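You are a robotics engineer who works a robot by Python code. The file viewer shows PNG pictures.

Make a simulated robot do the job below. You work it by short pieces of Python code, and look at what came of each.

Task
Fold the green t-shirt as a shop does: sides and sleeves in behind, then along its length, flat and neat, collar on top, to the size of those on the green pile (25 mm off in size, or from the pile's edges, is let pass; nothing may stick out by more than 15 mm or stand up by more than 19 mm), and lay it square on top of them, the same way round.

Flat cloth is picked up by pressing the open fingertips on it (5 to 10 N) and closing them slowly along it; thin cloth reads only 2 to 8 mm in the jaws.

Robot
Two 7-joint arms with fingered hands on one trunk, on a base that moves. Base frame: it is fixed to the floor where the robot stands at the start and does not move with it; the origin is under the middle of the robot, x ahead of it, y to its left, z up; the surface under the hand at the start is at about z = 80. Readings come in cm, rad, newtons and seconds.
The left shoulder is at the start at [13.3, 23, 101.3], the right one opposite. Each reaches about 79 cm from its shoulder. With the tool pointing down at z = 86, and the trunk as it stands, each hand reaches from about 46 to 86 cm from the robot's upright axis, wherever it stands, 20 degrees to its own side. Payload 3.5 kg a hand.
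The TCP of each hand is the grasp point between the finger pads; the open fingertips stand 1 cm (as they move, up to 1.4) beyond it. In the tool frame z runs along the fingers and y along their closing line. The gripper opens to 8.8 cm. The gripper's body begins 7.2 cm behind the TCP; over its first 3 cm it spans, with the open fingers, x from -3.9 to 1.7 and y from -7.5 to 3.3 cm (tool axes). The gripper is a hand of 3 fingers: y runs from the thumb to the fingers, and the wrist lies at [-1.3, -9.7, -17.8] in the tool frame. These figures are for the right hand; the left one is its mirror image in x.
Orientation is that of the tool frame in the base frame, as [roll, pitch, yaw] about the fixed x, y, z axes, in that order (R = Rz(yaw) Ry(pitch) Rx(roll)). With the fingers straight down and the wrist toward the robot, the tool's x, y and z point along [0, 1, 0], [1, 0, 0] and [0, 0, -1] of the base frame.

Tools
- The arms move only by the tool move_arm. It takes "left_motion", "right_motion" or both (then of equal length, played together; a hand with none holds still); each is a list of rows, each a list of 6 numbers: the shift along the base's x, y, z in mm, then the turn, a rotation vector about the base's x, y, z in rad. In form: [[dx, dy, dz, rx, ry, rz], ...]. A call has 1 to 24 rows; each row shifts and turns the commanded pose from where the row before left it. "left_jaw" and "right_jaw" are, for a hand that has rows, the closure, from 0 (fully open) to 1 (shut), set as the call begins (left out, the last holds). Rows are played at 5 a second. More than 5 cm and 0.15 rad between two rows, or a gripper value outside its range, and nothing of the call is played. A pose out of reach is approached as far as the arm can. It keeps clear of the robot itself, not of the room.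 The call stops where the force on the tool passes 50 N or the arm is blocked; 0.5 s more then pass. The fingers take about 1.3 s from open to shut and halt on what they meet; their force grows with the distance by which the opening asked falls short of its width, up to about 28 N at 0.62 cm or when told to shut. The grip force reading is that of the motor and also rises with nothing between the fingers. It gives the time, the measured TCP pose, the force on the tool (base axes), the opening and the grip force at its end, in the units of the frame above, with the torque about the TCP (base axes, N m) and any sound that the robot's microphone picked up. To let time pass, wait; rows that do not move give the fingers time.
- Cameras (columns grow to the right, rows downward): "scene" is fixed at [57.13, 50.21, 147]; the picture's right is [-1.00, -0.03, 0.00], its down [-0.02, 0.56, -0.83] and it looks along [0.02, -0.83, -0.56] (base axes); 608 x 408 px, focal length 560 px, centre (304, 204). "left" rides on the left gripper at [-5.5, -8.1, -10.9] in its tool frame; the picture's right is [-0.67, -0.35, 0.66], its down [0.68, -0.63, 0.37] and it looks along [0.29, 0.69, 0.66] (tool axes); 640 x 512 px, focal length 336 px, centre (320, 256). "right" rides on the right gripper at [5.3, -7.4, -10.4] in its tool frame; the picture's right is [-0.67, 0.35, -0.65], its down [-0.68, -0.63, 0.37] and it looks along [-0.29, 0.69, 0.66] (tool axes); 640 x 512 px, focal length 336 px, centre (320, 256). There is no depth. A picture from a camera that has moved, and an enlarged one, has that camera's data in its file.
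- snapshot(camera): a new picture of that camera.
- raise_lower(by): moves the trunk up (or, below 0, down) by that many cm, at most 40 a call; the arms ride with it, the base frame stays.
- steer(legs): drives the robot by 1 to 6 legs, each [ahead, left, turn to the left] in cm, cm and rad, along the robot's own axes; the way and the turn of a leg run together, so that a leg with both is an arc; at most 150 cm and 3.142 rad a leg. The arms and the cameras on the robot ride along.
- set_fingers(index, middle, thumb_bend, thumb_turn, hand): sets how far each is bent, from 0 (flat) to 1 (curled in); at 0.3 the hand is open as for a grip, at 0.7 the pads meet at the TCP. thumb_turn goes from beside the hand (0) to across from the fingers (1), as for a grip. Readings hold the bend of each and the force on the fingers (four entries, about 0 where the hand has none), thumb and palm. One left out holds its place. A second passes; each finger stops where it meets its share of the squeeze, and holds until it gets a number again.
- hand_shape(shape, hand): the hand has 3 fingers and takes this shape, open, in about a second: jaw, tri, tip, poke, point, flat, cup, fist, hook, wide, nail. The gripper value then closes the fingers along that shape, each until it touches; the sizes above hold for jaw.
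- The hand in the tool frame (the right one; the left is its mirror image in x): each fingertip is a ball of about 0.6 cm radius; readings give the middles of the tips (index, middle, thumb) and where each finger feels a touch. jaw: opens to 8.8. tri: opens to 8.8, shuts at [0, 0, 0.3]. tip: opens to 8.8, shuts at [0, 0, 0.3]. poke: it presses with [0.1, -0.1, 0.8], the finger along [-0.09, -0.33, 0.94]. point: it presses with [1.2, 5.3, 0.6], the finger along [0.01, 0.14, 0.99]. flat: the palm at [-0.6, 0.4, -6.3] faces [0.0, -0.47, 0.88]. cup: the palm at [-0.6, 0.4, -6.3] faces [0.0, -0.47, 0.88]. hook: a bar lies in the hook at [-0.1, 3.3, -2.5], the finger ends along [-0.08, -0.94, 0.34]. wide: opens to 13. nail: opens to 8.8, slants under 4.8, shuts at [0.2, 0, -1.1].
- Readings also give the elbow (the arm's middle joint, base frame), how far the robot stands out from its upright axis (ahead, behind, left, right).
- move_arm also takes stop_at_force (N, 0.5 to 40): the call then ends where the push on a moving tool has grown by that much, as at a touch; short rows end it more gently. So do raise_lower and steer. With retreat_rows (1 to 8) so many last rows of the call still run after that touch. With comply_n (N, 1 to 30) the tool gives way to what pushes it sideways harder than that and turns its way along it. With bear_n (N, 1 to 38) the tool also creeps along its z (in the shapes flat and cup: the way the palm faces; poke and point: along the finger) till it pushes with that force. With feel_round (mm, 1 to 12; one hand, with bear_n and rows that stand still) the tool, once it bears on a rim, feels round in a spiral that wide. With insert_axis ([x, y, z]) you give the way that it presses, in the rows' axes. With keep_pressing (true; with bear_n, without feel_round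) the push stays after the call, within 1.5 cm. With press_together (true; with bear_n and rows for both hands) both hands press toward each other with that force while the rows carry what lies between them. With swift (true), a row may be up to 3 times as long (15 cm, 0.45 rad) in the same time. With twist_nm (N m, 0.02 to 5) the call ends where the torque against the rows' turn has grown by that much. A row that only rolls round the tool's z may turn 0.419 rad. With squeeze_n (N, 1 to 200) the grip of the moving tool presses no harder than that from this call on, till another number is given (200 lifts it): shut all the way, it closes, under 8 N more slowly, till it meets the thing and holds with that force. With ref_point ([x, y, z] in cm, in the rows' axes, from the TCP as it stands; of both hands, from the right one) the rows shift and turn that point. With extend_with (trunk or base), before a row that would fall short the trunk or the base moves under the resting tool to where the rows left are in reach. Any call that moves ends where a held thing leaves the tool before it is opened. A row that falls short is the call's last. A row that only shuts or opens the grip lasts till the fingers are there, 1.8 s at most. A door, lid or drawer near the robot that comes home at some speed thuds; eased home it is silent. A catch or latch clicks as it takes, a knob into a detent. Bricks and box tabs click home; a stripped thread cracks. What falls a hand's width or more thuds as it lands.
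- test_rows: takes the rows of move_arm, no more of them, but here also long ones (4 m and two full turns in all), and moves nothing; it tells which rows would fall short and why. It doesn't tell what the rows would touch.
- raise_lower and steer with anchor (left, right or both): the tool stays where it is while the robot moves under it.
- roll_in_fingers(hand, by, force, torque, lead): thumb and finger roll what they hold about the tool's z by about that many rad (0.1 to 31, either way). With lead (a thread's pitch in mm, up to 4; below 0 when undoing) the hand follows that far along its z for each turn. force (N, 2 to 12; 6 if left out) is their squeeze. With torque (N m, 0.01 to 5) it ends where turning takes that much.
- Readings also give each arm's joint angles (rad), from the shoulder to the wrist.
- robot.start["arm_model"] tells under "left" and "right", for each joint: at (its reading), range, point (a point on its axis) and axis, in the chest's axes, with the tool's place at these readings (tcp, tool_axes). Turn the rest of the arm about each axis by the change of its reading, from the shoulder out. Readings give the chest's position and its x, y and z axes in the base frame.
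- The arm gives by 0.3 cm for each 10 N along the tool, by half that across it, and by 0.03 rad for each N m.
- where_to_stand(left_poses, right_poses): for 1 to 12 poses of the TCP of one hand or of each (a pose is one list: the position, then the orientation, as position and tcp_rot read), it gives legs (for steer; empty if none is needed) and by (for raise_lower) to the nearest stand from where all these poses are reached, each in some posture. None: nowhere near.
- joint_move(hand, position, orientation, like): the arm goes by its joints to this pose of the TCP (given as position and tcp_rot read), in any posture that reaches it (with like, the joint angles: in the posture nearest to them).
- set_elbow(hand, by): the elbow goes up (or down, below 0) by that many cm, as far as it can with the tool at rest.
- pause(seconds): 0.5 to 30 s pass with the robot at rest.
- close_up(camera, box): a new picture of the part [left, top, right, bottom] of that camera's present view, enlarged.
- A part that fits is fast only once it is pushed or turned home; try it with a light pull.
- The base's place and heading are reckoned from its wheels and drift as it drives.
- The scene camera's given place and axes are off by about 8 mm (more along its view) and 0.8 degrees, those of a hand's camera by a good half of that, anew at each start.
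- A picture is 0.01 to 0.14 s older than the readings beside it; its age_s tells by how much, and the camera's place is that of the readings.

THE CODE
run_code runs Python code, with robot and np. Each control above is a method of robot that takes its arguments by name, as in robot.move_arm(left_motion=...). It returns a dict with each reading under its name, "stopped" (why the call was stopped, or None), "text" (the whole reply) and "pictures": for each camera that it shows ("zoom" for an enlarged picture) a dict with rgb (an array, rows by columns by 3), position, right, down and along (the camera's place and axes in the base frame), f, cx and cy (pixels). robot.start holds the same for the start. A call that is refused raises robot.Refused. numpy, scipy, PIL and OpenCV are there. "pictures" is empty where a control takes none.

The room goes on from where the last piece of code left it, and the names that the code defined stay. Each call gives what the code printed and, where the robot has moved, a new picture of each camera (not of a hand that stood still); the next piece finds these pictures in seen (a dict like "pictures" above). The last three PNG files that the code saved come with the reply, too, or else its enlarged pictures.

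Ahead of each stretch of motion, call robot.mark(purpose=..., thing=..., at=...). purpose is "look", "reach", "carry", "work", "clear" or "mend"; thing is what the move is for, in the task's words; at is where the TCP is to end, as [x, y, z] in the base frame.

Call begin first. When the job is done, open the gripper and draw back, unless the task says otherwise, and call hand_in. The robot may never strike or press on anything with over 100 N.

Request:
begin()

```text
The code runs in /workdir/runs/start0.
time_s: 0.0
left_position: [45.12, 12.58, 111.19]
left_tcp_rot: [3.142, 0.0, 1.571]
left_force: [0.0, 0.0, 0.0]
left_moment: [0.0, 0.0, 0.0]
left_finger_gap: 8.78
left_grip_force: 0.0
left_shape: jaw
left_bend: [0.3, 0.3, 0.3, 0.97]
left_finger forces: [0.0, 0.0, 0.0, 0.0, 0.1, 0.1]
left_fingertips: [[-0.57, 4.94, 0.2], [0.89, 4.97, 0.28], [-0.04, -4.99, 0.16]]
left_joint angles: [2.553, 1.274, -1.218, 2.007, 2.519, -2.149, 2.066]
left_elbow: [30.3, 40.4, 119.2]
right_position: [45.73, -26.86, 112.46]
right_tcp_rot: [3.142, 0.0, 1.571]
right_force: [0.0, 0.0, 0.0]
right_moment: [0.0, 0.0, 0.0]
right_finger_gap: 8.76
right_grip_force: 0.0
right_shape: jaw
right_bend: [0.3, 0.3, 0.3, 0.97]
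right_finger forces: [0.0, 0.1, 0.0, 0.0, 0.1, 0.0]
right_fingertips: [[0.49, 4.91, 0.24], [-0.86, 5.05, 0.32], [-0.07, -4.99, 0.07]]
right_joint angles: [2.37, 1.651, -1.059, 1.976, -2.143, 2.204, -3.012]
right_elbow: [23.8, -48.4, 113.9]
trunk travel left (down, up): [-9.0, 36.5]
robot x, y, heading: [0.41, 0.0, 0.0]
stands out: [52.0, 24.0, 47.0, 55.0]
chest position: [7.73, -0.05, 99.63]
chest axes: [[0.9383, 0.0002, -0.3457], [0.0, 1.0, 0.0005], [0.3457, -0.0004, 0.9383]]
at 0 s; pictures: scene, right, left
```

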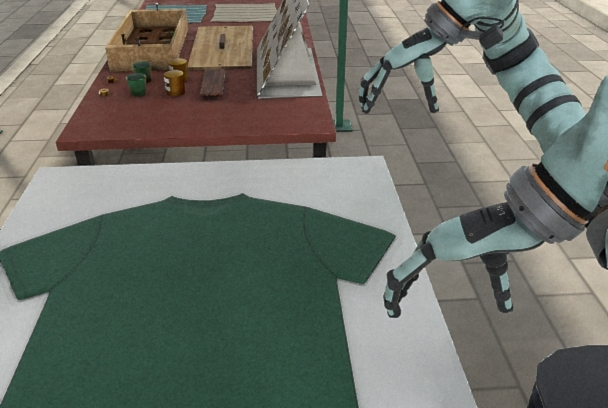

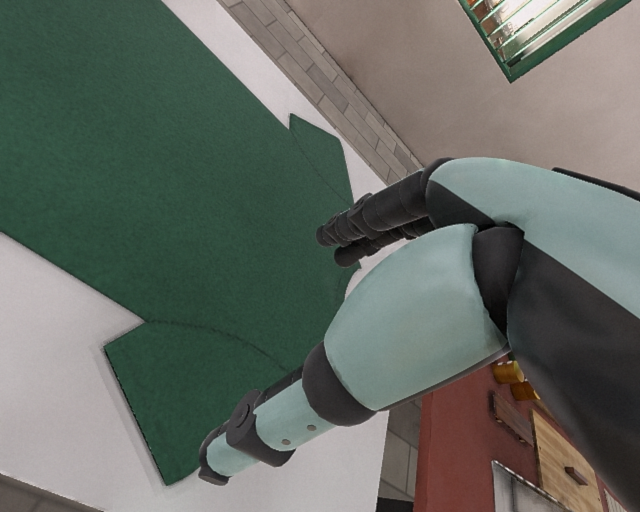

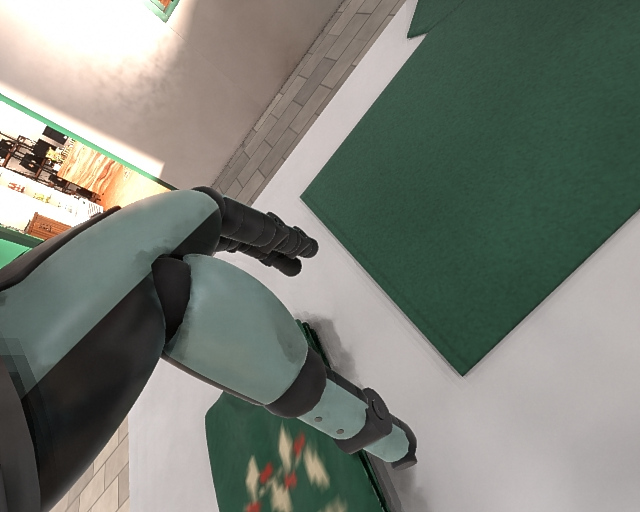

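```python
import numpy as np, cv2, json
from PIL import Image
print(robot.start.keys())
P0=robot.start['pictures']
for k,v in P0.items():
    print(k,{a:(b if a!='rgb' else b.shape) for a,b in v.items()})
print(robot.start['arm_model'])
def proj(p,X):
    X=np.asarray(X,float)-np.array(p['position'])
    z=X@np.array(p['along'])
    return np.stack([p['cx']+p['f']*(X@np.array(p['right']))/z, p['cy']+p['f']*(X@np.array(p['down']))/z],-1),z
def ray(p,u,v):
    d=np.array(p['along'])+np.array(p['right'])*(u-p['cx'])/p['f']+np.array(p['down'])*(v-p['cy'])/p['f']
    return d/np.linalg.norm(d)
def bp(p,u,v,z=80):
    d=ray(p,u,v);o=np.array(p['position'])
    return o+d*(z-o[2])/d[2]
def top(p,z=80,xr=(20,130),yr=(-70,90),s=6,grid=True):
    xs=np.arange(xr[1],xr[0],-1/s);ys=np.arange(yr[1],yr[0],-1/s)
    Y,X=np.meshgrid(ys,xs)
    uv,d=proj(p,np.stack([X,Y,np.full_like(X,z)],-1))
    uv[d<1]=-10
    im=cv2.remap(np.ascontiguousarray(p['rgb']).astype(np.uint8),uv[...,0].astype(np.float32),uv[...,1].astype(np.float32),cv2.INTER_LINEAR)
    if grid:
        for x in range(int(np.ceil(xr[0]/10))*10,int(xr[1])+1,10):
            r=int(round((xr[1]-x)*s));cv2.line(im,(0,r),(im.shape[1],r),(255,255,0),1);cv2.putText(im,str(x),(2,r-2),0,0.4,(255,0,0),1)
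        for y in range(int(np.ceil(yr[0]/10))*10,int(yr[1])+1,10):
            c=int(round((yr[1]-y)*s));cv2.line(im,(c,0),(c,im.shape[0]),(255,255,0),1);cv2.putText(im,str(y),(c+2,12),0,0.4,(255,0,0),1)
    return im
for k in P0: Image.fromarray(top(P0[k])).save(f'top_{k}.png')
```

```text
dict_keys(['stopped', 'text', 'time_s', 'left_position', 'left_tcp_rot', 'left_force', 'left_moment', 'left_finger_gap', 'left_grip_force', 'left_shape', 'left_bend', 'left_finger forces', 'left_fingertips', 'left_joint angles', 'left_elbow', 'right_position', 'right_tcp_rot', 'right_force', 'right_moment', 'right_finger_gap', 'right_grip_force', 'right_shape', 'right_bend', 'right_finger forces', 'right_fingertips', 'right_joint angles', 'right_elbow', 'trunk travel left (down, up)', 'robot x, y, heading', 'stands out', 'chest position', 'chest axes', 'pictures', 'arm_model'])
scene {'position': array([ 57.13,  50.21, 147.  ]), 'right': array([-0.9996, -0.0299,  0.    ]), 'down': array([-0.0168,  0.5623, -0.8268]), 'along': array([ 0.0247, -0.8264, -0.5626]), 'f': 560.5, 'cx': 304.0, 'cy': 204.0, 'age_s': 0.031, 'rgb': (408, 608, 3)}
right {'position': array([ 38.22, -21.5 , 122.87]), 'right': array([ 0.3472, -0.6709,  0.6554]), 'down': array([-0.6311, -0.6841, -0.3658]), 'along': array([ 0.6938, -0.2866, -0.6608]), 'f': 336.1, 'cx': 320.0, 'cy': 256.0, 'age_s': 0.035, 'rgb': (512, 640, 3)}
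left {'position': array([ 36.96,   7.08, 122.13]), 'right': array([-0.3489, -0.6701, -0.6552]), 'down': array([-0.6289,  0.6857, -0.3666]), 'along': array([ 0.6949,  0.2842, -0.6606]), 'f': 336.1, 'cx': 320.0, 'cy': 256.0, 'age_s': 0.015, 'rgb': (512, 640, 3)}
{'left': {'at': [2.55324, 1.27496, -1.21807, 2.00661, 2.51868, -2.14885, 2.06577], 'range': [[-1.15192, 2.96706], [-0.40143, 2.56563], [-2.56563, 2.56563], [0.03491, 2.51327], [-2.86234, 2.86234], [-2.86234, 2.86234], [-3.00197, 3.00197]], 'point': [[3.57, 17.35, 0.01], [4.66, 23.01, 3.5], [7.45, 28.91, 9.74], [14.37, 40.51, 26.19], [15.32, 32.56, 31.47], [15.27, 13.97, 37.17], [19.91, 13.97, 34.21]], 'axis': [[0.001, -0.9555, -0.2951], [-0.8341, -0.1636, 0.5269], [-0.3087, -0.653, -0.6916], [0.9407, -0.102, -0.3237], [0.0027, 0.956, -0.2934], [-0.8316, 0.4108, -0.3736], [-0.8428, 0.0007, 0.5382]], 'slides': [False, False, False, False, False, False, False], 'tcp': [30.56, 12.69, 23.89], 'tool_axes': [[0.0, 1.0, -0.0012], [0.937, 0.0004, 0.3493], [0.3492, -0.0012, -0.937]]}, 'right': {'at': [2.37086, 1.65143, -1.05924, 1.97571, -2.14274, 2.20505, -3.01191], 'range': [[-1.15192, 2.96706], [-0.40143, 2.56563], [-2.56563, 2.56563], [0.03491, 2.51327], [-2.86234, 2.86234], [-2.86234, 2.86234], [-3.00197, 3.00197]], 'point': [[3.57, -17.25, 0.02], [4.94, -22.98, 3.3], [6.29, -30.99, 7.26], [10.13, -48.33, 18.97], [12.27, -43.07, 26.71], [15.38, -28.02, 38.6], [20.02, -28.02, 35.65]], 'axis': [[-0.0014, -0.9552, 0.2959], [0.72, -0.2063, -0.6626], [0.1497, -0.8862, 0.4386], [-0.9596, -0.0233, 0.2805], [0.1601, 0.7744, 0.6121], [0.3613, 0.8586, -0.3637], [0.8432, 0.0, -0.5377]], 'slides': [False, False, False, False, False, False, False], 'tcp': [30.68, -26.75, 25.33], 'tool_axes': [[-0.0002, 1.0, -0.0004], [0.9368, 0.0003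, 0.3498], [0.3498, -0.0003, -0.9368]]}}
at 0 s; pictures: top_scene.png, top_right.png, top_left.png
```

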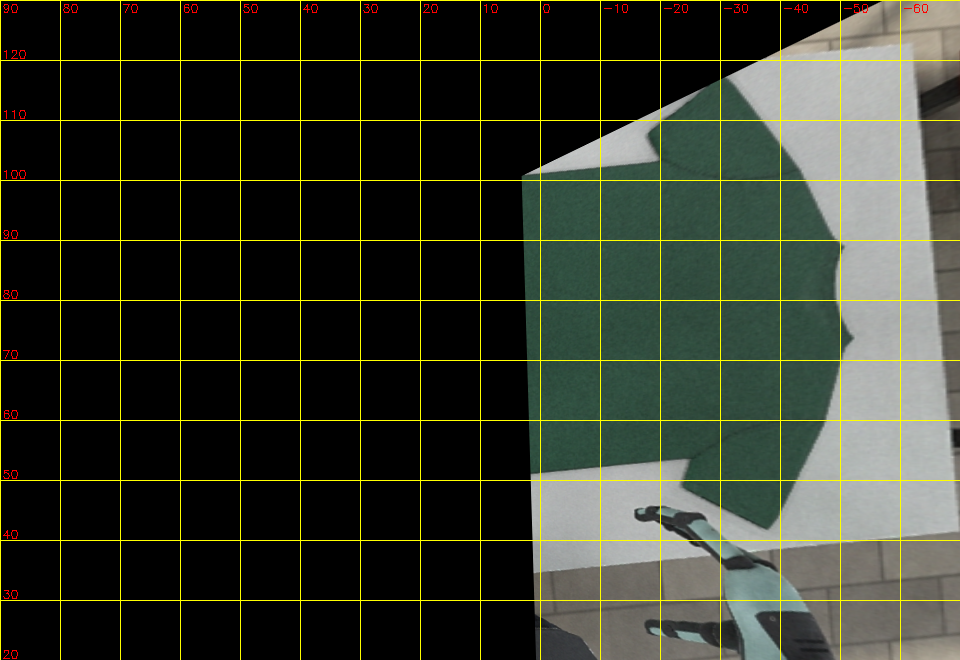

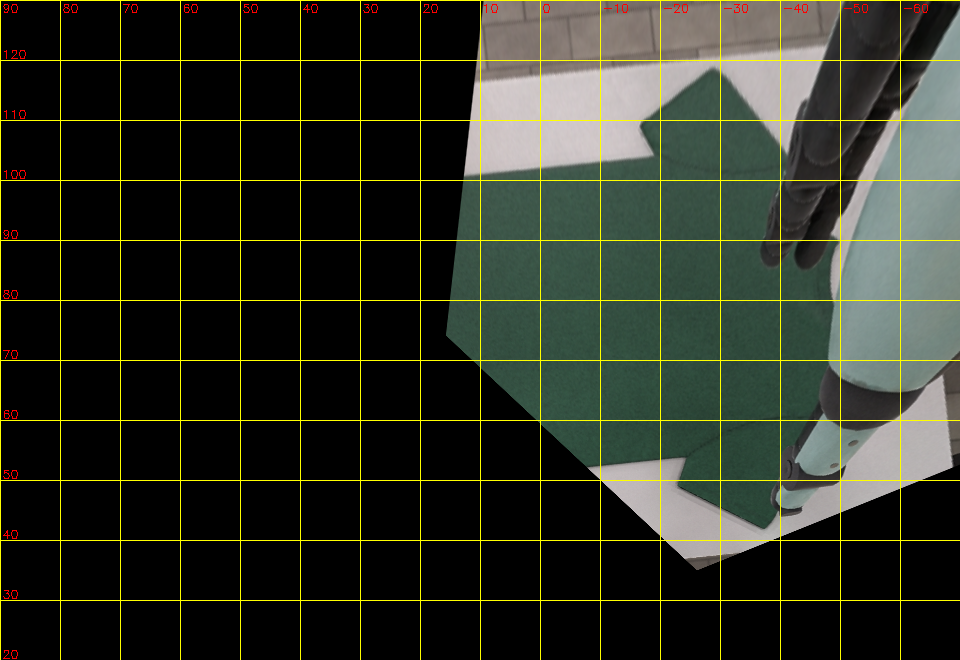

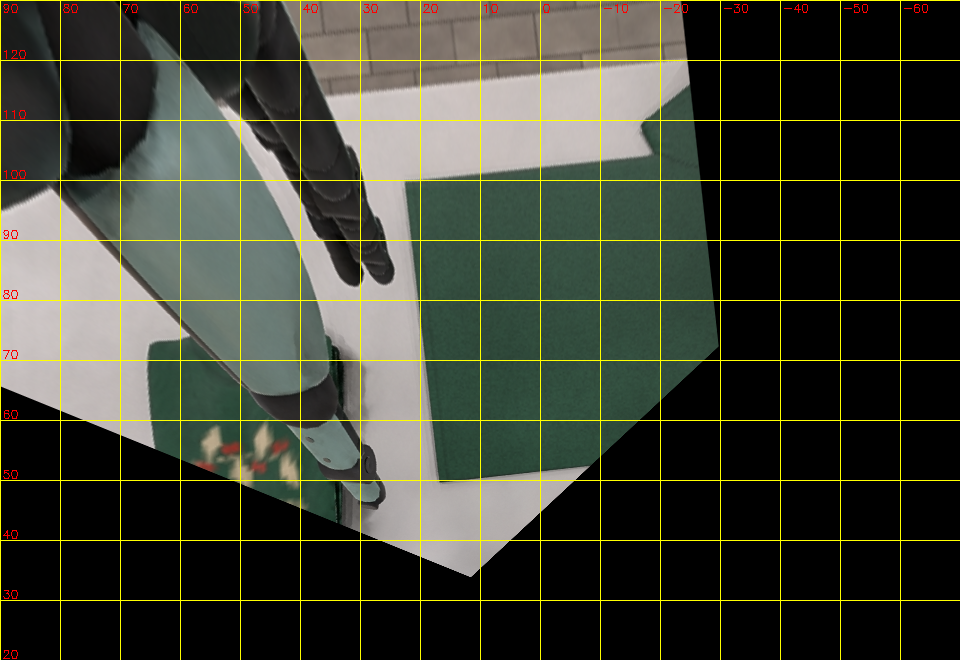

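```python
r=robot.close_up(camera='left',box=[180,290,440,512])
r2=robot.close_up(camera='scene',box=[120,160,320,260])
print(r['text'])
def wts(l=None,r=None):
    kw={}
    if l is not None: kw['left_poses']=l
    if r is not None: kw['right_poses']=r
    try:
        o=robot.where_to_stand(**kw);return o['text']
    except robot.Refused as e: return 'REF '+str(e)
D=[3.142,0,1.571]
for x in (90,100,105,110,116):
    print(x,wts(r=[[x,-28,81]+D]))
print(wts(l=[[98,20,81]+D],r=[[115,-28,81]+D]))
print(wts(l=[[52,15,81]+D],r=[[45,-35,81]+D]))
```

```text
2.31 times; it has an f, cx and cy of its own
90 legs: [[22.5, -15.0, 0.0]]
by: 0.0
100 legs: [[22.5, -22.5, 0.0], [0.0, 0.0, 0.262]]
by: 0.0
105 legs: [[22.5, -22.5, 0.0], [0.0, 0.0, 0.262]]
by: 0.0
110 legs: None
by: None
116 legs: None
by: None
legs: None
by: None
legs: []
by: 0.0
at 0 s; pictures: scene, 002_zoom.png, 003_zoom.png
```

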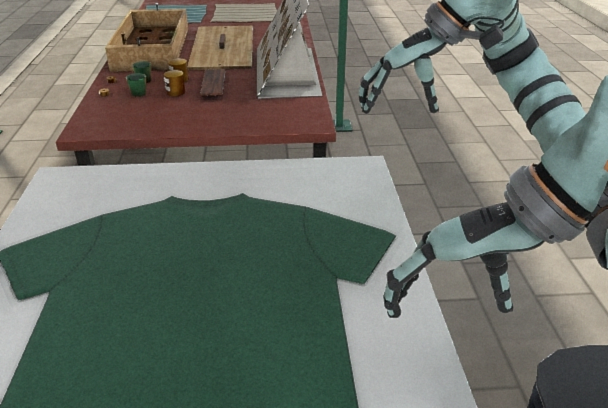

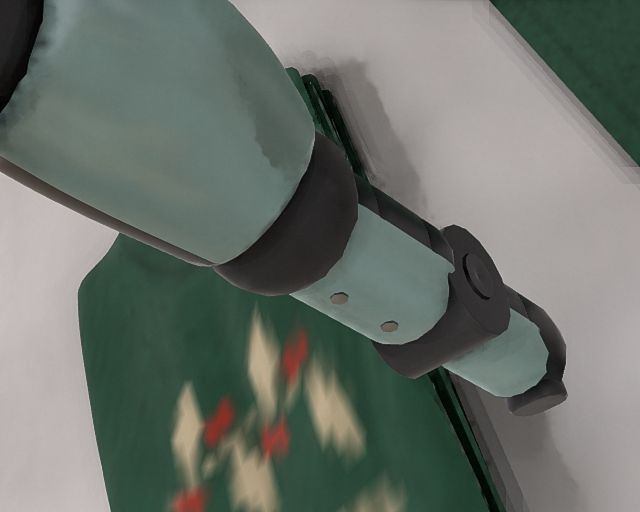

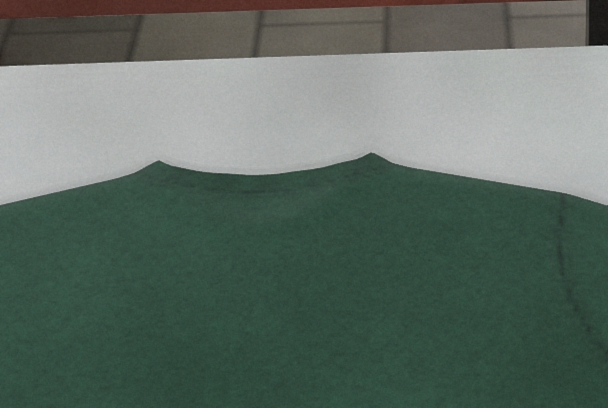

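```python
from scipy.spatial.transform import Rotation as Rot
from scipy.optimize import least_squares
def Rrpy(r): return Rot.from_euler('xyz',r).as_matrix()
def rpy(R): return Rot.from_matrix(R).as_euler('xyz')
def Rv(v): return Rot.from_rotvec(v).as_matrix()
RD=Rrpy([np.pi,0,np.pi/2])
def ori(yaw=0,pitch=0,roll=0):
    # degrees; pitch>0: fingers point forward ; roll>0: fingers point to left
    return Rv([0,0,np.radians(yaw)])@Rv([0,-np.radians(pitch),0])@Rv([np.radians(roll),0,0])@RD
S=robot.start
camT={}
for h in ('left','right'):
    R=Rrpy(S[h+'_tcp_rot']);p=P0[h]
    camT[h]=dict(pos=R.T@(p['position']-np.array(S[h+'_position'])),right=R.T@p['right'],down=R.T@p['down'],along=R.T@p['along'])
print(camT)
def vcam(h,pos,R):
    c=camT[h];return dict(position=np.array(pos)+R@c['pos'],right=R@c['right'],down=R@c['down'],along=R@c['along'],f=336.1,cx=320,cy=256)
maskL=np.zeros((512,640),np.uint8)
cv2.fillPoly(maskL,[np.array([(0,262),(90,210),(200,184),(275,210),(322,245),(300,280),(290,300),(328,365),(385,392),(420,440),(418,470),(390,472),(250,410),(160,360),(110,440),(40,512),(0,512)])],255)
distL=cv2.distanceTransform(np.pad(255-maskL,1),cv2.DIST_L2,3)[1:-1,1:-1]
pts=np.array([[x,y,84] for x in np.linspace(33,74,6) for y in np.linspace(29,65,6)])
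res=[]
for x in range(35,62,5):
 for y in range(15,66,5):
  for z in (111,116,121):
   for yaw in range(-15,76,15):
    for pit in (-15,0,15):
     c=vcam('left',[x,y,z],ori(yaw,pit));uv,d=proj(c,pts)
     if (uv<0).any() or (uv[:,0]>639).any() or (uv[:,1]>511).any():continue
     m=distL[uv[:,1].astype(int),uv[:,0].astype(int)].min()
     if m>5: res.append((np.linalg.norm([x-45,y-12.6,z-111])+abs(yaw)*.2+abs(pit)*.3,m,x,y,z,yaw,pit))
res.sort()
for r_ in res[:15]:print(np.round(r_,1))
```

```text
{'left': {'pos': array([ -5.49833791,  -8.16557573, -10.93667469]), 'right': array([-0.67002892, -0.34876955,  0.65534212]), 'down': array([ 0.68582808, -0.62861094,  0.36685609]), 'along': array([0.28405846, 0.6952269 , 0.66031686])}, 'right': {'pos': array([  5.36152947,  -7.51314801, -10.40694041]), 'right': array([-0.6709707 ,  0.34679634, -0.65554132]), 'down': array([-0.68397145, -0.63109026,  0.3660571 ]), 'along': array([-0.2867413 ,  0.69401073,  0.66051735])}}
[ 27.9   6.   35.   15.  116.   60.   15. ]
[ 29.9  11.9  35.   20.  116.   60.   15. ]
[ 30.8  17.4  35.   25.  121.   60.    0. ]
[ 30.8  14.6  35.   15.  121.   60.   15. ]
[ 32.5  10.5  35.   20.  121.   60.   15. ]
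[ 44.3  13.3  35.   40.  121.   45.  -15. ]
at 0 s; pictures: none, as the robot has not moved
```

```python
cur=dict(robot.start)
def pose(h): return np.array(cur[h+'_position'],float),Rrpy(cur[h+'_tcp_rot'])
def row_to(p0,R0,p1,R1):
    return list((np.array(p1)-p0)*10)+list(Rot.from_matrix(R1@R0.T).as_rotvec())
def test(h,wps,show=True):
    p,R=pose(h);rows=[]
    for q,Q in wps:
        rows.append([float(a) for a in row_to(p,R,q,Q)]);p,R=np.array(q,float),Q
    try:
        o=robot.test_rows(**{h+'_motion':rows})
        if show: print(o['text'])
        return o
    except robot.Refused as e: print('REF',e)
for x in (85,90,100,115):
    print('---',x);o=test('right',[([x,-28,81],RD)])
print(o.keys())
print(wts(r=[[-120,-28,81]+D]))
print(wts(r=[[0,-150,81]+D]))
for pit in (15,30,45):
  for x in (110,115):
    print(pit,x,wts(r=[[x,-28,81]+list(rpy(ori(0,pit)))]))
```

```text
--- 85
right hand would fall short: row 1 (row 1: joint 7 at its end (1 is at the shoulder); short by 7.5 cm and 0.0 rad; no clear posture reaches the last pose from here; it does with the base 10.0 cm ahead and 0.0 to the left; it does with the tool turned by [0.0, -0.524, 0.0] rad about the base axes; with extend_with the robot looks for a place from which the rows are in reach)
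right fingertips at the last pose, as now bent (base frame): [[89.8, -27.4, 81.0], [89.9, -28.8, 80.9], [79.9, -27.9, 81.1]]
--- 90
right hand would fall short: row 1 (row 1: joint 7 at its end (1 is at the shoulder); short by 14.4 cm and 0.0 rad; no clear posture reaches the last pose from here; it does with the base 20.0 cm ahead and 0.0 to the left; with extend_with the robot looks for a place from which the rows are in reach)
right fingertips at the last pose, as now bent (base frame): [[94.8, -27.4, 81.0], [94.9, -28.8, 80.9], [84.9, -27.9, 81.1]]
--- 100
right hand would fall short: row 1 (row 1: joint 7 at its end (1 is at the shoulder); short by 27.3 cm and 0.0 rad; no clear posture reaches the last pose from here; it does with the base 30.0 cm ahead and 0.0 to the left; with extend_with the robot looks for a place from which the rows are in reach)
right fingertips at the last pose, as now bent (base frame): [[104.8, -27.4, 81.0], [104.9, -28.8, 80.9], [94.9, -27.9, 81.1]]
--- 115
right hand would fall short: row 1 (row 1: joint 7 at its end (1 is at the shoulder); short by 45.5 cm and 0.0 rad; no clear posture reaches the last pose from here; it does with the base 45.0 cm ahead and 0.0 to the left; with extend_with the robot looks for a place from which the rows are in reach)
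right fingertips at the last pose, as now bent (base frame): [[119.8, -27.4, 81.0], [119.9, -28.8, 80.9], [109.9, -27.9, 81.1]]
dict_keys(['stopped', 'text', 'right hand would fall short', 'right fingertips at the last pose, as now bent (base frame)', 'pictures'])
legs: [[-97.5, 0.0, 0.0]]
by: 0.0
legs: [[-15.0, -82.5, 0.0]]
by: 0.0
15 110 legs: [[15.0, -22.5, 0.0], [0.0, 0.0, 1.047]]
by: 0.0
15 115 legs: None
by: None
30 110 legs: [[22.5, -22.5, 0.0], [0.0, 0.0, 0.262]]
by: 0.0
30 115 legs: None
by: None
45 110 legs: [[22.5, -22.5, 0.0], [0.0, 0.0, 0.262]]
by: 0.0
45 115 legs: [[15.0, -30.0, 0.0], [0.0, 0.0, 1.047]]
by: 0.0
at 0 s; pictures: scene
```

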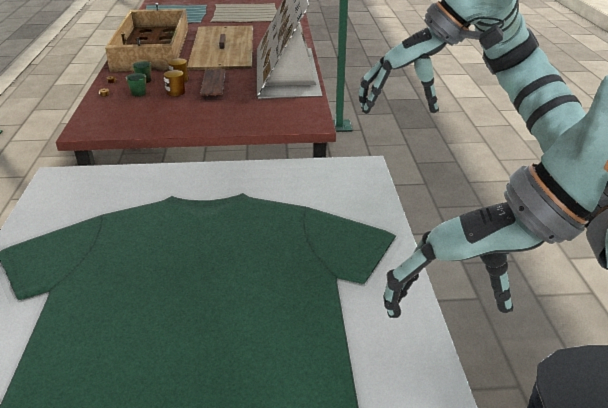

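```python
AM=robot.start['arm_model']
def rodr(a,t):
    K=np.array([[0,-a[2],a[1]],[a[2],0,-a[0]],[-a[1],a[0],0]]);return np.eye(3)+np.sin(t)*K+(1-np.cos(t))*K@K
AX={h:[np.array(a)/np.linalg.norm(a) for a in AM[h]['axis']] for h in AM}
PT={h:np.array(AM[h]['point']) for h in AM}
def fk(h,q,chest=None,full=False):
    m=AM[h];R=np.eye(3);t=np.zeros(3);pts=[];axs=[]
    for i in range(7):
        pts.append(R@PT[h][i]+t);axs.append(R@AX[h][i])
        Ri=rodr(AX[h][i],q[i]-m['at'][i]);ti=PT[h][i]-Ri@PT[h][i]
        t=R@ti+t;R=R@Ri
    p=R@np.array(m['tcp'])+t;Q=R@np.array(m['tool_axes']).T
    if chest is None: chest=(np.array(cur['chest position']),np.array(cur['chest axes']).T)
    c,C=chest
    if full: return C@p+c,C@Q,np.array(pts)@C.T+c,np.array(axs)@C.T
    return C@p+c,C@Q
for h in AM:
    p,Q,pts,axs=fk(h,cur[h+'_joint angles'],full=True);print(h,p.round(2),rpy(Q).round(3));print(pts.round(1))
def ik(h,p,R,q0,chest=None,it=60,w=20):
    lo,hi=np.array(AM[h]['range']).T;lo=lo+.03;hi=hi-.03
    q=np.clip(np.array(q0,float),lo,hi)
    for k in range(it):
        pp,Q,pts,axs=fk(h,q,chest,True)
        e=np.r_[np.array(p)-pp,w*Rot.from_matrix(R@Q.T).as_rotvec()]
        if np.linalg.norm(e)<.03:break
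        J=np.r_[np.cross(axs,pp-pts).T,w*axs.T]
        n=np.linalg.norm(e);e2=e*min(1,8/n)
        free=np.ones(7,bool)
        for _ in range(3):
            Jf=J*free;dq=Jf.T@np.linalg.solve(Jf@Jf.T+4*np.eye(6),e2)
            bad=((q+dq<lo)&(q<=lo+1e-6))|((q+dq>hi)&(q>=hi-1e-6))
            if not (bad&free).any():break
            free&=~bad
        q=np.clip(q+dq,lo,hi)
    return q,np.linalg.norm(e)
rng=np.random.default_rng(0)
def allik(h,p,R,n=40,chest=None):
    lo,hi=np.array(AM[h]['range']).T;out=[]
    for k in range(n):
        q,e=ik(h,p,R,rng.uniform(lo,hi),chest)
        if e<.1:
            pts=fk(h,q,chest,True)[2];out.append((np.minimum(q-lo,hi-q).min(),q,pts[3]))
    out.sort(key=lambda a:-a[0]);return out
for yaw in (0,45,90):
    print('yaw',yaw)
    for m,q,el in allik('right',[60,-28,82],ori(yaw))[:8]: print(round(m,2),q.round(2),el.round(0))
```

```text
left [ 44.65  12.61 111.46] [ 3.138 -0.     1.57 ]
[[ 11.1  17.3  98.4]
 [ 13.3  23.  101.3]
 [ 18.1  28.9 106.2]
 [ 30.3  40.4 119.3]
 [ 33.   32.5 123.9]
 [ 34.9  13.9 129.2]
 [ 38.2  13.9 124.8]]
right [ 45.3  -26.79 112.76] [3.137e+00 1.000e-03 1.572e+00]
[[ 11.1 -17.3  98.4]
 [ 13.5 -23.  101. ]
 [ 16.1 -31.  104.3]
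 [ 23.8 -48.4 113.9]
 [ 28.5 -43.1 120.4]
 [ 35.5 -28.1 130.5]
 [ 38.9 -28.1 126.1]]
yaw 0
0.57 [ 0.91  0.78 -0.04  1.94  1.41 -2.18  1.25] [ 31. -41.  82.]
0.57 [ 0.92  0.89 -0.13  1.94  1.43 -2.06  1.28] [ 31. -43.  84.]
0.56 [ 1.1   1.27 -0.55  1.96  1.47 -1.62  1.34] [ 30. -49.  94.]
0.5 [ 2.24  1.47 -2.06  1.97 -2.23  0.91 -2.18] [ 30. -46. 111.]
0.4 [ 1.35  1.43 -0.92  1.97 -2.46  1.38 -2.55] [ 30. -49. 100.]
0.38 [ 1.3   1.41 -0.86  1.97 -2.48  1.41 -2.58] [ 30. -49.  99.]
0.34 [ 0.96  0.37  0.26  1.95  1.26 -2.52  1.09] [ 33. -31.  77.]
0.31 [ 1.12 -0.02  0.59  1.96  1.92  2.55  1.73] [ 35. -19.  78.]
yaw 45
0.8 [ 0.94  0.9  -0.02  1.71  1.83 -1.9   0.32] [ 31. -44.  85.]
0.8 [ 0.97  1.11 -0.24  1.71  1.88 -1.61  0.25] [ 30. -47.  89.]
0.8 [ 0.97  1.13 -0.25  1.71  1.88 -1.59  0.24] [ 30. -47.  90.]
0.56 [ 2.13  1.5  -1.99  1.74  2.31 -0.67 -0.25] [ 30. -47. 110.]
0.47 [ 0.94  0.99 -0.11  1.71 -2.39  1.77  2.33] [ 30. -45.  87.]
0.47 [ 2.21  1.48 -2.1   1.74  2.36 -0.63 -0.3 ] [ 30. -47. 110.]
0.42 [ 1.12  1.35 -0.6   1.72 -1.89  1.27  2.58] [ 29. -49.  96.]
0.4 [ 1.2   1.4  -0.73  1.73 -1.8   1.18  2.6 ] [ 29. -50.  98.]
yaw 90
1.08 [ 1.76  1.33 -1.49  1.33 -1.14  1.44  1.36] [ 34. -45. 104.]
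1.05 [ 1.3   1.17 -0.67  1.32 -1.76  1.82  1.41] [ 34. -45.  95.]
0.84 [ 1.91  1.33 -1.73  1.34 -0.99  1.37  1.31] [ 34. -45. 106.]
0.77 [ 1.95  1.32 -1.79  1.33 -0.94  1.35  1.3 ] [ 34. -45. 107.]
0.73 [ 1.98  1.32 -1.84  1.34 -0.91  1.34  1.29] [ 34. -44. 107.]
0.46 [ 1.17  0.93 -0.23  1.31  2.4  -2.2  -0.32] [ 35. -42.  89.]
0.44 [ 1.16  0.88 -0.15  1.31 -2.42  2.29  1.21] [ 35. -41.  88.]
0.36 [ 1.28  1.15 -0.62  1.32  2.51 -1.85 -0.56] [ 34. -45.  94.]
at 0 s; pictures: none, as the robot has not moved
```

```python
res=[]
for yaw in range(-90,76,15):
 for pit in (-30,-15,0,15,30):
  for rol in (-30,-15,0,15,30):
   R=ori(yaw,pit,rol);ang=np.degrees(Rot.from_matrix(R@RD.T).magnitude())
   for x in range(40,71,5):
    for y in range(15,71,5):
     for z in (106,111,116,121):
      c=vcam('left',[x,y,z],R);uv,d=proj(c,pts_:=np.array([[a,b,84] for a in (34,44,54,64,74) for b in (29,38,47,56,65)]))
      if (uv<0).any() or (uv[:,0]>639).any() or (uv[:,1]>511).any():continue
      m=distL[uv[:,1].astype(int),uv[:,0].astype(int)].min()
      if m>5: res.append((np.linalg.norm([x-45,y-12.6,z-111])+ang*.3,m,x,y,z,yaw,pit,rol))
res.sort()
for r_ in res[:12]:print(np.round(r_,1))
print()
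for r_ in [r_ for r_ in res if r_[5]<=0][:12]:print(np.round(r_,1))
```

```text
[ 18.5  12.3  45.   15.  111.   45.    0.   30. ]
[ 20.   19.7  45.   15.  111.   45.   15.   30. ]
[ 20.1   5.5  40.   15.  116.   30.    0.   30. ]
[ 21.6   6.8  40.   15.  116.   30.   15.   30. ]
[ 21.6  10.5  40.   15.  111.   45.    0.   30. ]
[ 21.6  31.4  45.   15.  116.   45.    0.   30. ]
[ 21.9  15.1  45.   15.  111.   60.   15.   15. ]
[ 22.9  12.9  40.   20.  116.   30.    0.   30. ]
[ 22.9   6.   45.   15.  121.   30.    0.   30. ]
[ 23.1   8.8  45.   15.  106.   45.   15.   30. ]
[ 23.1  28.3  45.   15.  116.   45.   15.   30. ]
[ 23.1  37.2  40.   15.  111.   45.   15.   30. ]

[ 23.4   6.8  40.   20.  121.    0.  -15.   30. ]
[ 26.7  11.   40.   25.  121.    0.  -15.   30. ]
[ 36.8   7.6  45.   30.  121.  -30.  -30.   30. ]
[ 46.3   6.8  40.   40.  121.  -30.  -30.   30. ]
[ 49.5   8.8  40.   40.  121.  -45.  -30.   30. ]
[ 63.6   9.6  40.   65.  121.    0.  -30.  -15. ]
[ 64.1  10.5  40.   60.  121.  -45.  -15.   15. ]
[ 68.2   6.8  40.   60.  121.  -60.  -15.   15. ]
[ 68.5   5.1  40.   70.  121.  -30.    0.  -15. ]
[ 70.5   9.6  40.   70.  116.    0.  -30.  -30. ]
[ 70.9   6.8  45.   70.  121.    0.  -30.  -30. ]
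[ 71.3   8.8  40.   70.  116.  -45.    0.    0. ]
at 0 s; pictures: none, as the robot has not moved
```

```python
from scipy.spatial.transform import Slerp
LOG=[]
def upd(o,show=True):
    for k,v in o.items():
        if k not in('pictures','text'): cur[k]=v
    LOG.append(o)
    if show: brief(o)
    return o
def brief(o):
    print('t',o.get('time_s'),'stopped',o.get('stopped'),'base',o.get('robot x, y, heading'))
    for h in('left','right'):
        if h+'_position' in o:
            print(' ',h,o[h+'_position'],o[h+'_tcp_rot'],'F',o.get(h+'_force'),'gap',o.get(h+'_finger_gap'),'grip',o.get(h+'_grip_force'),'q',o.get(h+'_joint angles'))
def line_rows(p0,R0,p1,R1,n=None,step=4.0,astep=.13):
    d=np.array(p1,float)-p0;rv=Rot.from_matrix(R1@R0.T).as_rotvec()
    if n is None:n=max(1,int(np.ceil(max(np.linalg.norm(d)/step,np.linalg.norm(rv)/astep))))
    return [[float(a) for a in np.r_[d*10/n,rv/n]] for _ in range(n)]
p,R=pose('left')
rows=line_rows(p,R,[42,20,116],ori(35,0,30))
t=robot.test_rows(left_motion=rows);print(t['text'])
if 'short' not in t['text'] or 'no row' in t['text']:
    robot.mark(purpose='look',thing='the green pile',at=[42,20,116])
    o=upd(robot.move_arm(left_motion=rows));print(o['text'])
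```

```text
left hand would fall short: row 4, 5, 6, 7 (row 4: joint 1, 5 at its end (1 is at the shoulder); short by 0.4 cm and 0.017 rad; the last pose is in reach with the trunk moved by 10.0 cm; with extend_with the robot looks for a place from which the rows are in reach)
left fingertips at the last pose, as now bent (base frame): [[46.0, 22.6, 115.7], [45.4, 23.7, 116.4], [37.7, 17.2, 116.1]]
at 0 s; pictures: scene
```

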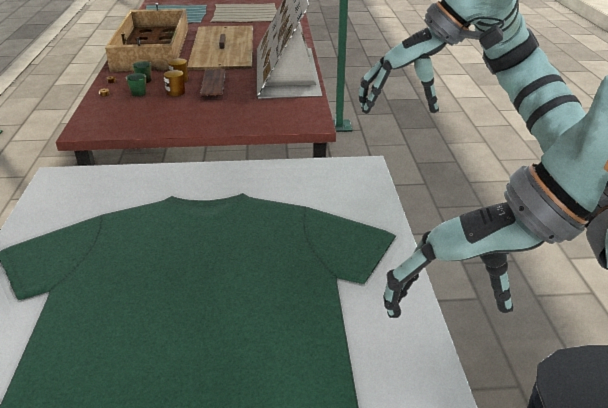

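```python
n=0
for r_ in res[:400]:
    _,m,x,y,z,yaw,pit,rol=r_
    if m<8: continue
    q,e=ik('left',[x,y,z],ori(yaw,pit,rol),cur['left_joint angles'])
    if e<.1:
        t=robot.test_rows(left_motion=line_rows(p,R,[x,y,z],ori(yaw,pit,rol)))
        print(np.round(r_,1),q.round(2),t['text'][:130].replace('\n',' '));n+=1
        if n>14:break
```

```text
at 0 s; pictures: none, as the robot has not moved
```

```python
print(len(res))
for r_ in res[:12]:
    _,m,x,y,z,yaw,pit,rol=r_
    q,e=ik('left',[x,y,z],ori(yaw,pit,rol),cur['left_joint angles'],it=200)
    t=robot.test_rows(left_motion=line_rows(p,R,[x,y,z],ori(yaw,pit,rol)))
    print(np.round(r_,1),q.round(2),round(e,2),t['text'][:230].replace('\n',' '))
for nm,tg in dict(a=([52,15,82],ori(0)),b=([52,15,82],ori(-90)),c=([52,15,82],ori(-45))).items():
    print(nm);test('left',[tg])
for nm,tg in dict(a=([46,-34,82],ori(0)),b=([46,-34,82],ori(90)),c=([46,-34,82],ori(60))).items():
    print(nm);test('right',[tg])
```

```text
198
[ 18.5  12.3  45.   15.  111.   45.    0.   30. ] [ 2.94  0.91 -1.98  1.75  2.83 -2.45  2.5 ] 5.28 left hand would fall short: row 6, 7, 8 (row 6: joint 1, 5 at its end (1 is at the shoulder); short by 0.3 cm and 0.105 rad; the last pose is in reach with the trunk moved by 10.0 cm; with extend_with the robot looks for a place f
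[ 20.   19.7  45.   15.  111.   45.   15.   30. ] [ 2.94  0.84 -1.97  1.81  2.83 -2.61  2.74] 4.91 left hand would fall short: row 6, 7, 8 (row 6: joint 1, 5 at its end (1 is at the shoulder); short by 0.3 cm and 0.105 rad; the last pose is in reach with the trunk moved by 5.0 cm; with extend_with the robot looks for a place fr
[ 20.1   5.5  40.   15.  116.   30.    0.   30. ] [ 2.94  1.07 -1.71  1.88  2.83 -2.56  2.41] 7.15 left hand would fall short: row 4, 5, 6 (row 4: joint 1, 5 at its end (1 is at the shoulder); short by 1.1 cm and 0.105 rad; the last pose is in reach with the trunk moved by 10.0 cm; with extend_with the robot looks for a place f
[ 21.6   6.8  40.   15.  116.   30.   15.   30. ] [ 2.94  1.04 -1.67  1.98  2.83 -2.72  2.65] 6.7 left hand would fall short: row 5, 6, 7 (row 5: joint 1, 5 at its end (1 is at the shoulder); short by 1.2 cm and 0.122 rad; the last pose is in reach with the trunk moved by 10.0 cm; with extend_with the robot looks for a place f
[ 21.6  10.5  40.   15.  111.   45.    0.   30. ] [ 2.94  1.02 -1.87  1.95  2.83 -2.43  2.61] 7.84 left hand would fall short: row 5, 6, 7, 8 (row 5: joint 1, 5 at its end (1 is at the shoulder); short by 0.8 cm and 0.105 rad; the last pose is in reach with the trunk moved by 10.0 cm; with extend_with the robot looks for a plac
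[ 21.6  31.4  45.   15.  116.   45.    0.   30. ] [ 2.94  0.93 -1.9   1.64  2.83 -2.56  2.45] 7.27 left hand would fall short: row 5, 6, 7, 8 (row 5: joint 1, 5 at its end (1 is at the shoulder); short by 0.6 cm and 0.105 rad; the last pose is in reach with the trunk moved by 10.0 cm; with extend_with the robot looks for a plac
[ 21.9  15.1  45.   15.  111.   60.   15.   15. ] [ 2.94  0.9  -1.96  1.82  2.83 -2.54  2.97] 5.5 left hand would fall short: row 7, 8, 9 (row 7: joint 1, 5 at its end (1 is at the shoulder); short by 0.3 cm and 0.122 rad; the last pose is in reach with the trunk moved by 5.0 cm; with extend_with the robot looks for a place fr
[ 22.9  12.9  40.   20.  116.   30.    0.   30. ] [ 2.94  1.21 -1.72  1.95  2.83 -2.63  2.38] 6.8 left hand would fall short: row 4, 5, 6 (row 4: joint 1, 5 at its end (1 is at the shoulder); short by 1.4 cm and 0.105 rad; the last pose is in reach with the trunk moved by 10.0 cm; with extend_with the robot looks for a place f
[ 22.9   6.   45.   15.  121.   30.    0.   30. ] [ 2.94  0.94 -1.74  1.53  2.83 -2.69  2.26] 5.96 left hand would fall short: row 4, 5, 6 (row 4: joint 1, 5 at its end (1 is at the shoulder); short by 1.2 cm and 0.087 rad; the last pose is in reach with the trunk moved by 10.0 cm; with extend_with the robot looks for a place f
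[ 23.1   8.8  45.   15.  106.   45.   15.   30. ] [ 2.94  0.78 -2.05  1.89  2.83 -2.49  2.8 ] 2.73 left hand would fall short: row 7, 8 (row 7: joint 1, 5 at its end (1 is at the shoulder); short by 0.4 cm and 0.087 rad; the last pose is in reach with the trunk moved by 5.0 cm; with extend_with the robot looks for a place from 
[ 23.1  28.3  45.   15.  116.   45.   15.   30. ] [ 2.94  0.87 -1.9   1.69  2.83 -2.72  2.67] 6.77 left hand would fall short: row 5, 6, 7, 8 (row 5: joint 1, 5 at its end (1 is at the shoulder); short by 0.4 cm and 0.07 rad; the last pose is in reach with the trunk moved by 10.0 cm; with extend_with the robot looks for a place
[ 23.1  37.2  40.   15.  111.   45.   15.   30. ] [ 2.94  0.95 -1.87  2.01  2.83 -2.58  2.83] 7.89 left hand would fall short: row 5, 6, 7, 8 (row 5: joint 1, 5 at its end (1 is at the shoulder); short by 0.6 cm and 0.105 rad; the last pose is in reach with the trunk moved by 5.0 cm; with extend_with the robot looks for a place
a
every row is in reach
left fingertips at the last pose, as now bent (base frame): [[56.8, 14.6, 81.9], [56.9, 16.0, 81.8], [46.9, 15.1, 82.0]]
b
every row is in reach
left fingertips at the last pose, as now bent (base frame): [[51.4, 10.2, 81.9], [52.8, 10.1, 81.8], [51.9, 20.1, 82.0]]
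c
every row is in reach
left fingertips at the last pose, as now bent (base frame): [[55.0, 11.2, 81.9], [56.0, 12.2, 81.8], [48.3, 18.6, 82.0]]
a
every row is in reach
right fingertips at the last pose, as now bent (base frame): [[50.8, -33.4, 82.0], [50.9, -34.8, 81.9], [40.9, -33.9, 82.1]]
b
right hand would fall short: row 1 (row 1: joint 7 at its end (1 is at the shoulder); short by 28.0 cm and 1.414 rad; another posture of the arm reaches the last pose; with extend_with the robot looks for a place from which the rows are in reach)
right fingertips at the last pose, as now bent (base frame): [[45.4, -29.0, 82.0], [46.8, -28.9, 81.9], [45.9, -38.9, 82.1]]
c
right hand would fall short: row 1 (row 1: joint 1, 7 at its end (1 is at the shoulder); short by 24.6 cm and 0.82 rad; another posture of the arm reaches the last pose; with extend_with the robot looks for a place from which the rows are in reach)
right fingertips at the last pose, as now bent (base frame): [[47.9, -29.4, 82.0], [49.2, -30.1, 81.9], [43.4, -38.3, 82.1]]
at 0 s; pictures: scene
```

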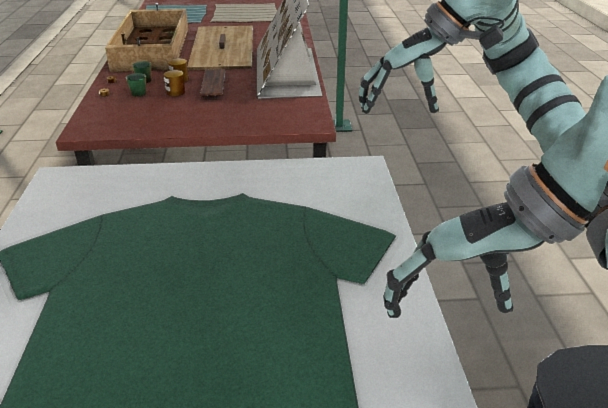

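```python
robot.mark(purpose='look',thing='the green pile',at=[45,12.6,123])
o=upd(robot.raise_lower(by=12));print(o['text'])
```

```text
t 2.0 stopped None base [0.41, 0.0, 0.0]
  left [45.24, 12.54, 123.05] [-3.142, -0.004, 1.571] F [-1.1, -1.2, -0.9] gap 8.78 grip 0.1 q [2.384, 1.218, -1.428, 1.915, 2.299, -1.847, 1.806]
  right [45.87, -26.86, 124.31] [-3.135, -0.002, 1.571] F [-1.3, 1.4, 0.4] gap 8.76 grip 0.1 q [2.032, 1.534, -1.058, 1.878, -2.135, 2.018, -2.964]
time_s: 2.0
left_position: [45.24, 12.54, 123.05]
left_tcp_rot: [-3.142, -0.004, 1.571]
left_force: [-1.1, -1.2, -0.9]
left_moment: [0.1, -0.08, 0.2]
left_finger_gap: 8.78
left_grip_force: 0.1
left_shape: jaw
left_bend: [0.3, 0.3, 0.3, 0.97]
left_finger forces: [0.0, 0.0, 0.0, 0.1, 0.0, 0.0]
left_fingertips: [[-0.57, 4.94, 0.2], [0.89, 4.97, 0.28], [-0.04, -4.99, 0.16]]
left_joint angles: [2.384, 1.218, -1.428, 1.915, 2.299, -1.847, 1.806]
left_elbow: [24.6, 39.7, 134.3]
right_position: [45.87, -26.86, 124.31]
right_tcp_rot: [-3.135, -0.002, 1.571]
right_force: [-1.3, 1.4, 0.4]
right_moment: [-0.29, -0.17, -0.15]
right_finger_gap: 8.76
right_grip_force: 0.1
right_shape: jaw
right_bend: [0.3, 0.3, 0.3, 0.97]
right_finger forces: [0.0, 0.0, 0.0, 0.0, 0.1, 0.1]
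right_fingertips: [[0.49, 4.91, 0.24], [-0.86, 5.05, 0.32], [-0.07, -4.99, 0.07]]
right_joint angles: [2.032, 1.534, -1.058, 1.878, -2.135, 2.018, -2.964]
right_elbow: [20.5, -47.6, 127.9]
trunk travel left (down, up): [-21.0, 24.5]
robot x, y, heading: [0.41, 0.0, 0.0]
stands out: [52.0, 23.0, 46.0, 54.0]
chest position: [2.14, -0.06, 113.18]
chest axes: [[0.9868, 0.0001, -0.1617], [0.0, 1.0, 0.0005], [0.1617, -0.0005, 0.9868]]
at 2 s; pictures: scene, right, left
```

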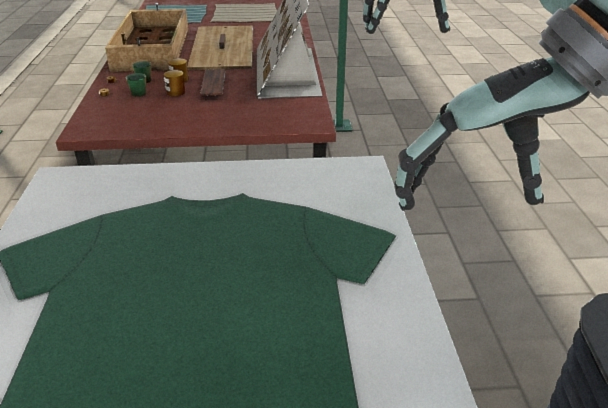

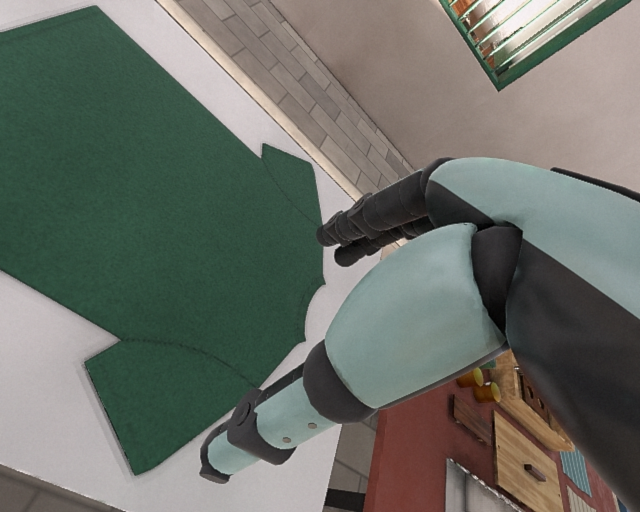

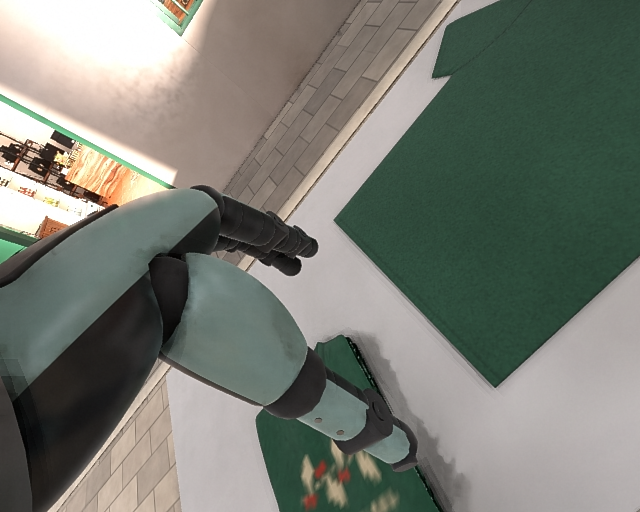

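```python
P1={k:v for k,v in seen.items()}
p,R=pose('left')
res=[]
G=np.array([[a,b,84] for a in (33,44,54,64,74) for b in (29,38,47,56,64)])
for yaw in range(-30,61,10):
 for pit in (-30,-20,-10,0,10):
  for rol in (-10,0,10,20,30):
   Rr=ori(yaw,pit,rol);ang=np.degrees(Rot.from_matrix(Rr@RD.T).magnitude())
   for x in range(40,61,5):
    for y in range(10,61,5):
     for z in (108,113,118,123):
      c=vcam('left',[x,y,z],Rr);uv,d=proj(c,G)
      if (uv<0).any() or (uv[:,0]>639).any() or (uv[:,1]>511).any():continue
      m=distL[uv[:,1].astype(int),uv[:,0].astype(int)].min()
      if m>6: res.append((np.linalg.norm([x-45,y-12.6,z-123])+ang*.3,m,x,y,z,yaw,pit,rol))
res.sort();n=0
for r_ in res[:600]:
    _,m,x,y,z,yaw,pit,rol=r_
    q,e=ik('left',[x,y,z],ori(yaw,pit,rol),cur['left_joint angles'])
    if e<.1:
        t=robot.test_rows(left_motion=line_rows(p,R,[x,y,z],ori(yaw,pit,rol)))
        print(np.round(r_,1),q.round(2),t['text'][:60].replace('\n',' '));n+=1
        if n>14:break
```

```text
[ 12.1   6.4  45.   15.  123.   10.  -10.   30. ] [ 2.56  0.93 -1.74  1.65  2.64 -2.32  1.86] every row is in reach left fingertips at the last pose, as n
[ 13.2  10.5  45.   15.  123.   20.    0.   30. ] [ 2.63  0.88 -1.84  1.7   2.62 -2.35  2.11] every row is in reach left fingertips at the last pose, as n
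[ 15.   12.4  40.   15.  123.   10.    0.   30. ] [ 2.69  1.   -1.75  1.94  2.62 -2.3   2.09] every row is in reach left fingertips at the last pose, as n
[ 15.1  13.7  45.   15.  123.   30.    0.   30. ] [ 2.67  0.8  -1.94  1.6   2.76 -2.4   2.23] every row is in reach left fingertips at the last pose, as n
[ 16.1   6.4  45.   10.  123.   30.   10.   30. ] [ 2.72  0.62 -1.97  1.57  2.73 -2.39  2.36] every row is in reach left fingertips at the last pose, as n
[ 16.3   6.8  40.   15.  123.   20.  -10.   30. ] [ 2.75  0.91 -1.92  1.76  2.83 -2.3   2.04] every row is in reach left fingertips at the last pose, as n
[ 16.3  10.5  40.   15.  123.   20.    0.   30. ] [ 2.74  0.93 -1.85  1.86  2.74 -2.36  2.22] every row is in reach left fingertips at the last pose, as n
[ 17.2  12.4  40.   10.  123.   20.   10.   30. ] [ 2.79  0.74 -1.86  1.84  2.69 -2.33  2.36] every row is in reach left fingertips at the last pose, as n
[ 18.1  16.   45.   20.  123.   20.  -10.   30. ] [ 2.58  1.01 -1.83  1.66  2.7  -2.4   1.96] every row is in reach left fingertips at the last pose, as n
[ 18.2  16.1  45.   20.  123.    0.  -20.   30. ] [ 2.48  1.07 -1.67  1.66  2.67 -2.35  1.57] every row is in reach left fingertips at the last pose, as n
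[ 18.2  17.2  45.   15.  123.   40.   10.   30. ] [ 2.75  0.69 -2.08  1.59  2.8  -2.44  2.44] every row is in reach left fingertips at the last pose, as n
[ 18.2  23.3  40.   15.  123.   30.    0.   30. ] [ 2.83  0.83 -2.02  1.78  2.83 -2.32  2.26] every row is in reach left fingertips at the last pose, as n
[ 18.4   6.7  40.   20.  123.    0.  -10.   30. ] [ 2.58  1.2  -1.65  1.97  2.63 -2.31  1.77] every row is in reach left fingertips at the last pose, as n
[ 18.6  16.   40.   20.  123.   10.  -10.   30. ] [ 2.64  1.14 -1.76  1.91  2.71 -2.37  1.93] every row is in reach left fingertips at the last pose, as n
[ 18.9  15.4  40.   15.  123.   40.    0.   20. ] [ 2.94  0.83 -2.17  1.77  2.83 -2.13  2.29] every row is in reach left fingertips at the last pose, as n
at 2 s; pictures: scene
```

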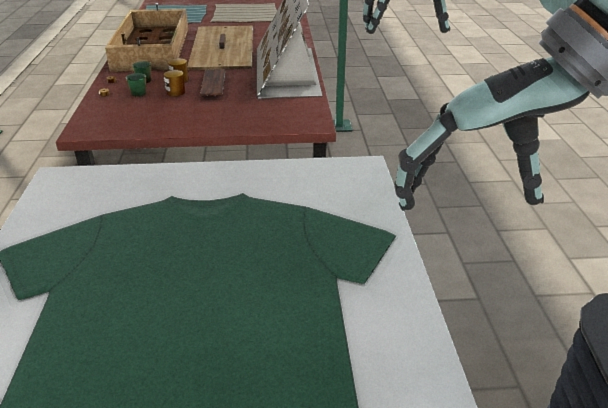

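```python
tg=[45,22,121]
rows=line_rows(p,R,tg,ori(20,-8,30))
t=robot.test_rows(left_motion=rows);print(t['text'])
assert 'every row' in t['text']
robot.mark(purpose='look',thing='the green pile',at=tg)
o=upd(robot.move_arm(left_motion=rows))
P2=robot.snapshot(camera='left')['pictures']['left']
Image.fromarray(top(P2,z=84,xr=(25,90),yr=(10,80),s=12)).save('t.png')
```

```text
every row is in reach
left fingertips at the last pose, as now bent (base frame): [[49.4, 23.4, 120.2], [49.1, 24.7, 120.8], [40.1, 20.4, 121.9]]
t 3.5 stopped None base [0.41, 0.0, 0.0]
  left [44.88, 22.0, 121.14] [-2.983, -0.511, 1.842] F [-0.6, 0.1, -0.9] gap 8.78 grip 0.1 q [2.58, 1.098, -1.85, 1.789, 2.608, -2.334, 1.969]
  right [45.75, -26.9, 124.43] [3.142, -0.002, 1.571] F [-1.2, 0.4, -0.5] gap 8.76 grip 0.1 q [2.033, 1.539, -1.054, 1.883, -2.135, 2.016, -2.96]
at 4 s; pictures: scene, left, t.png
```

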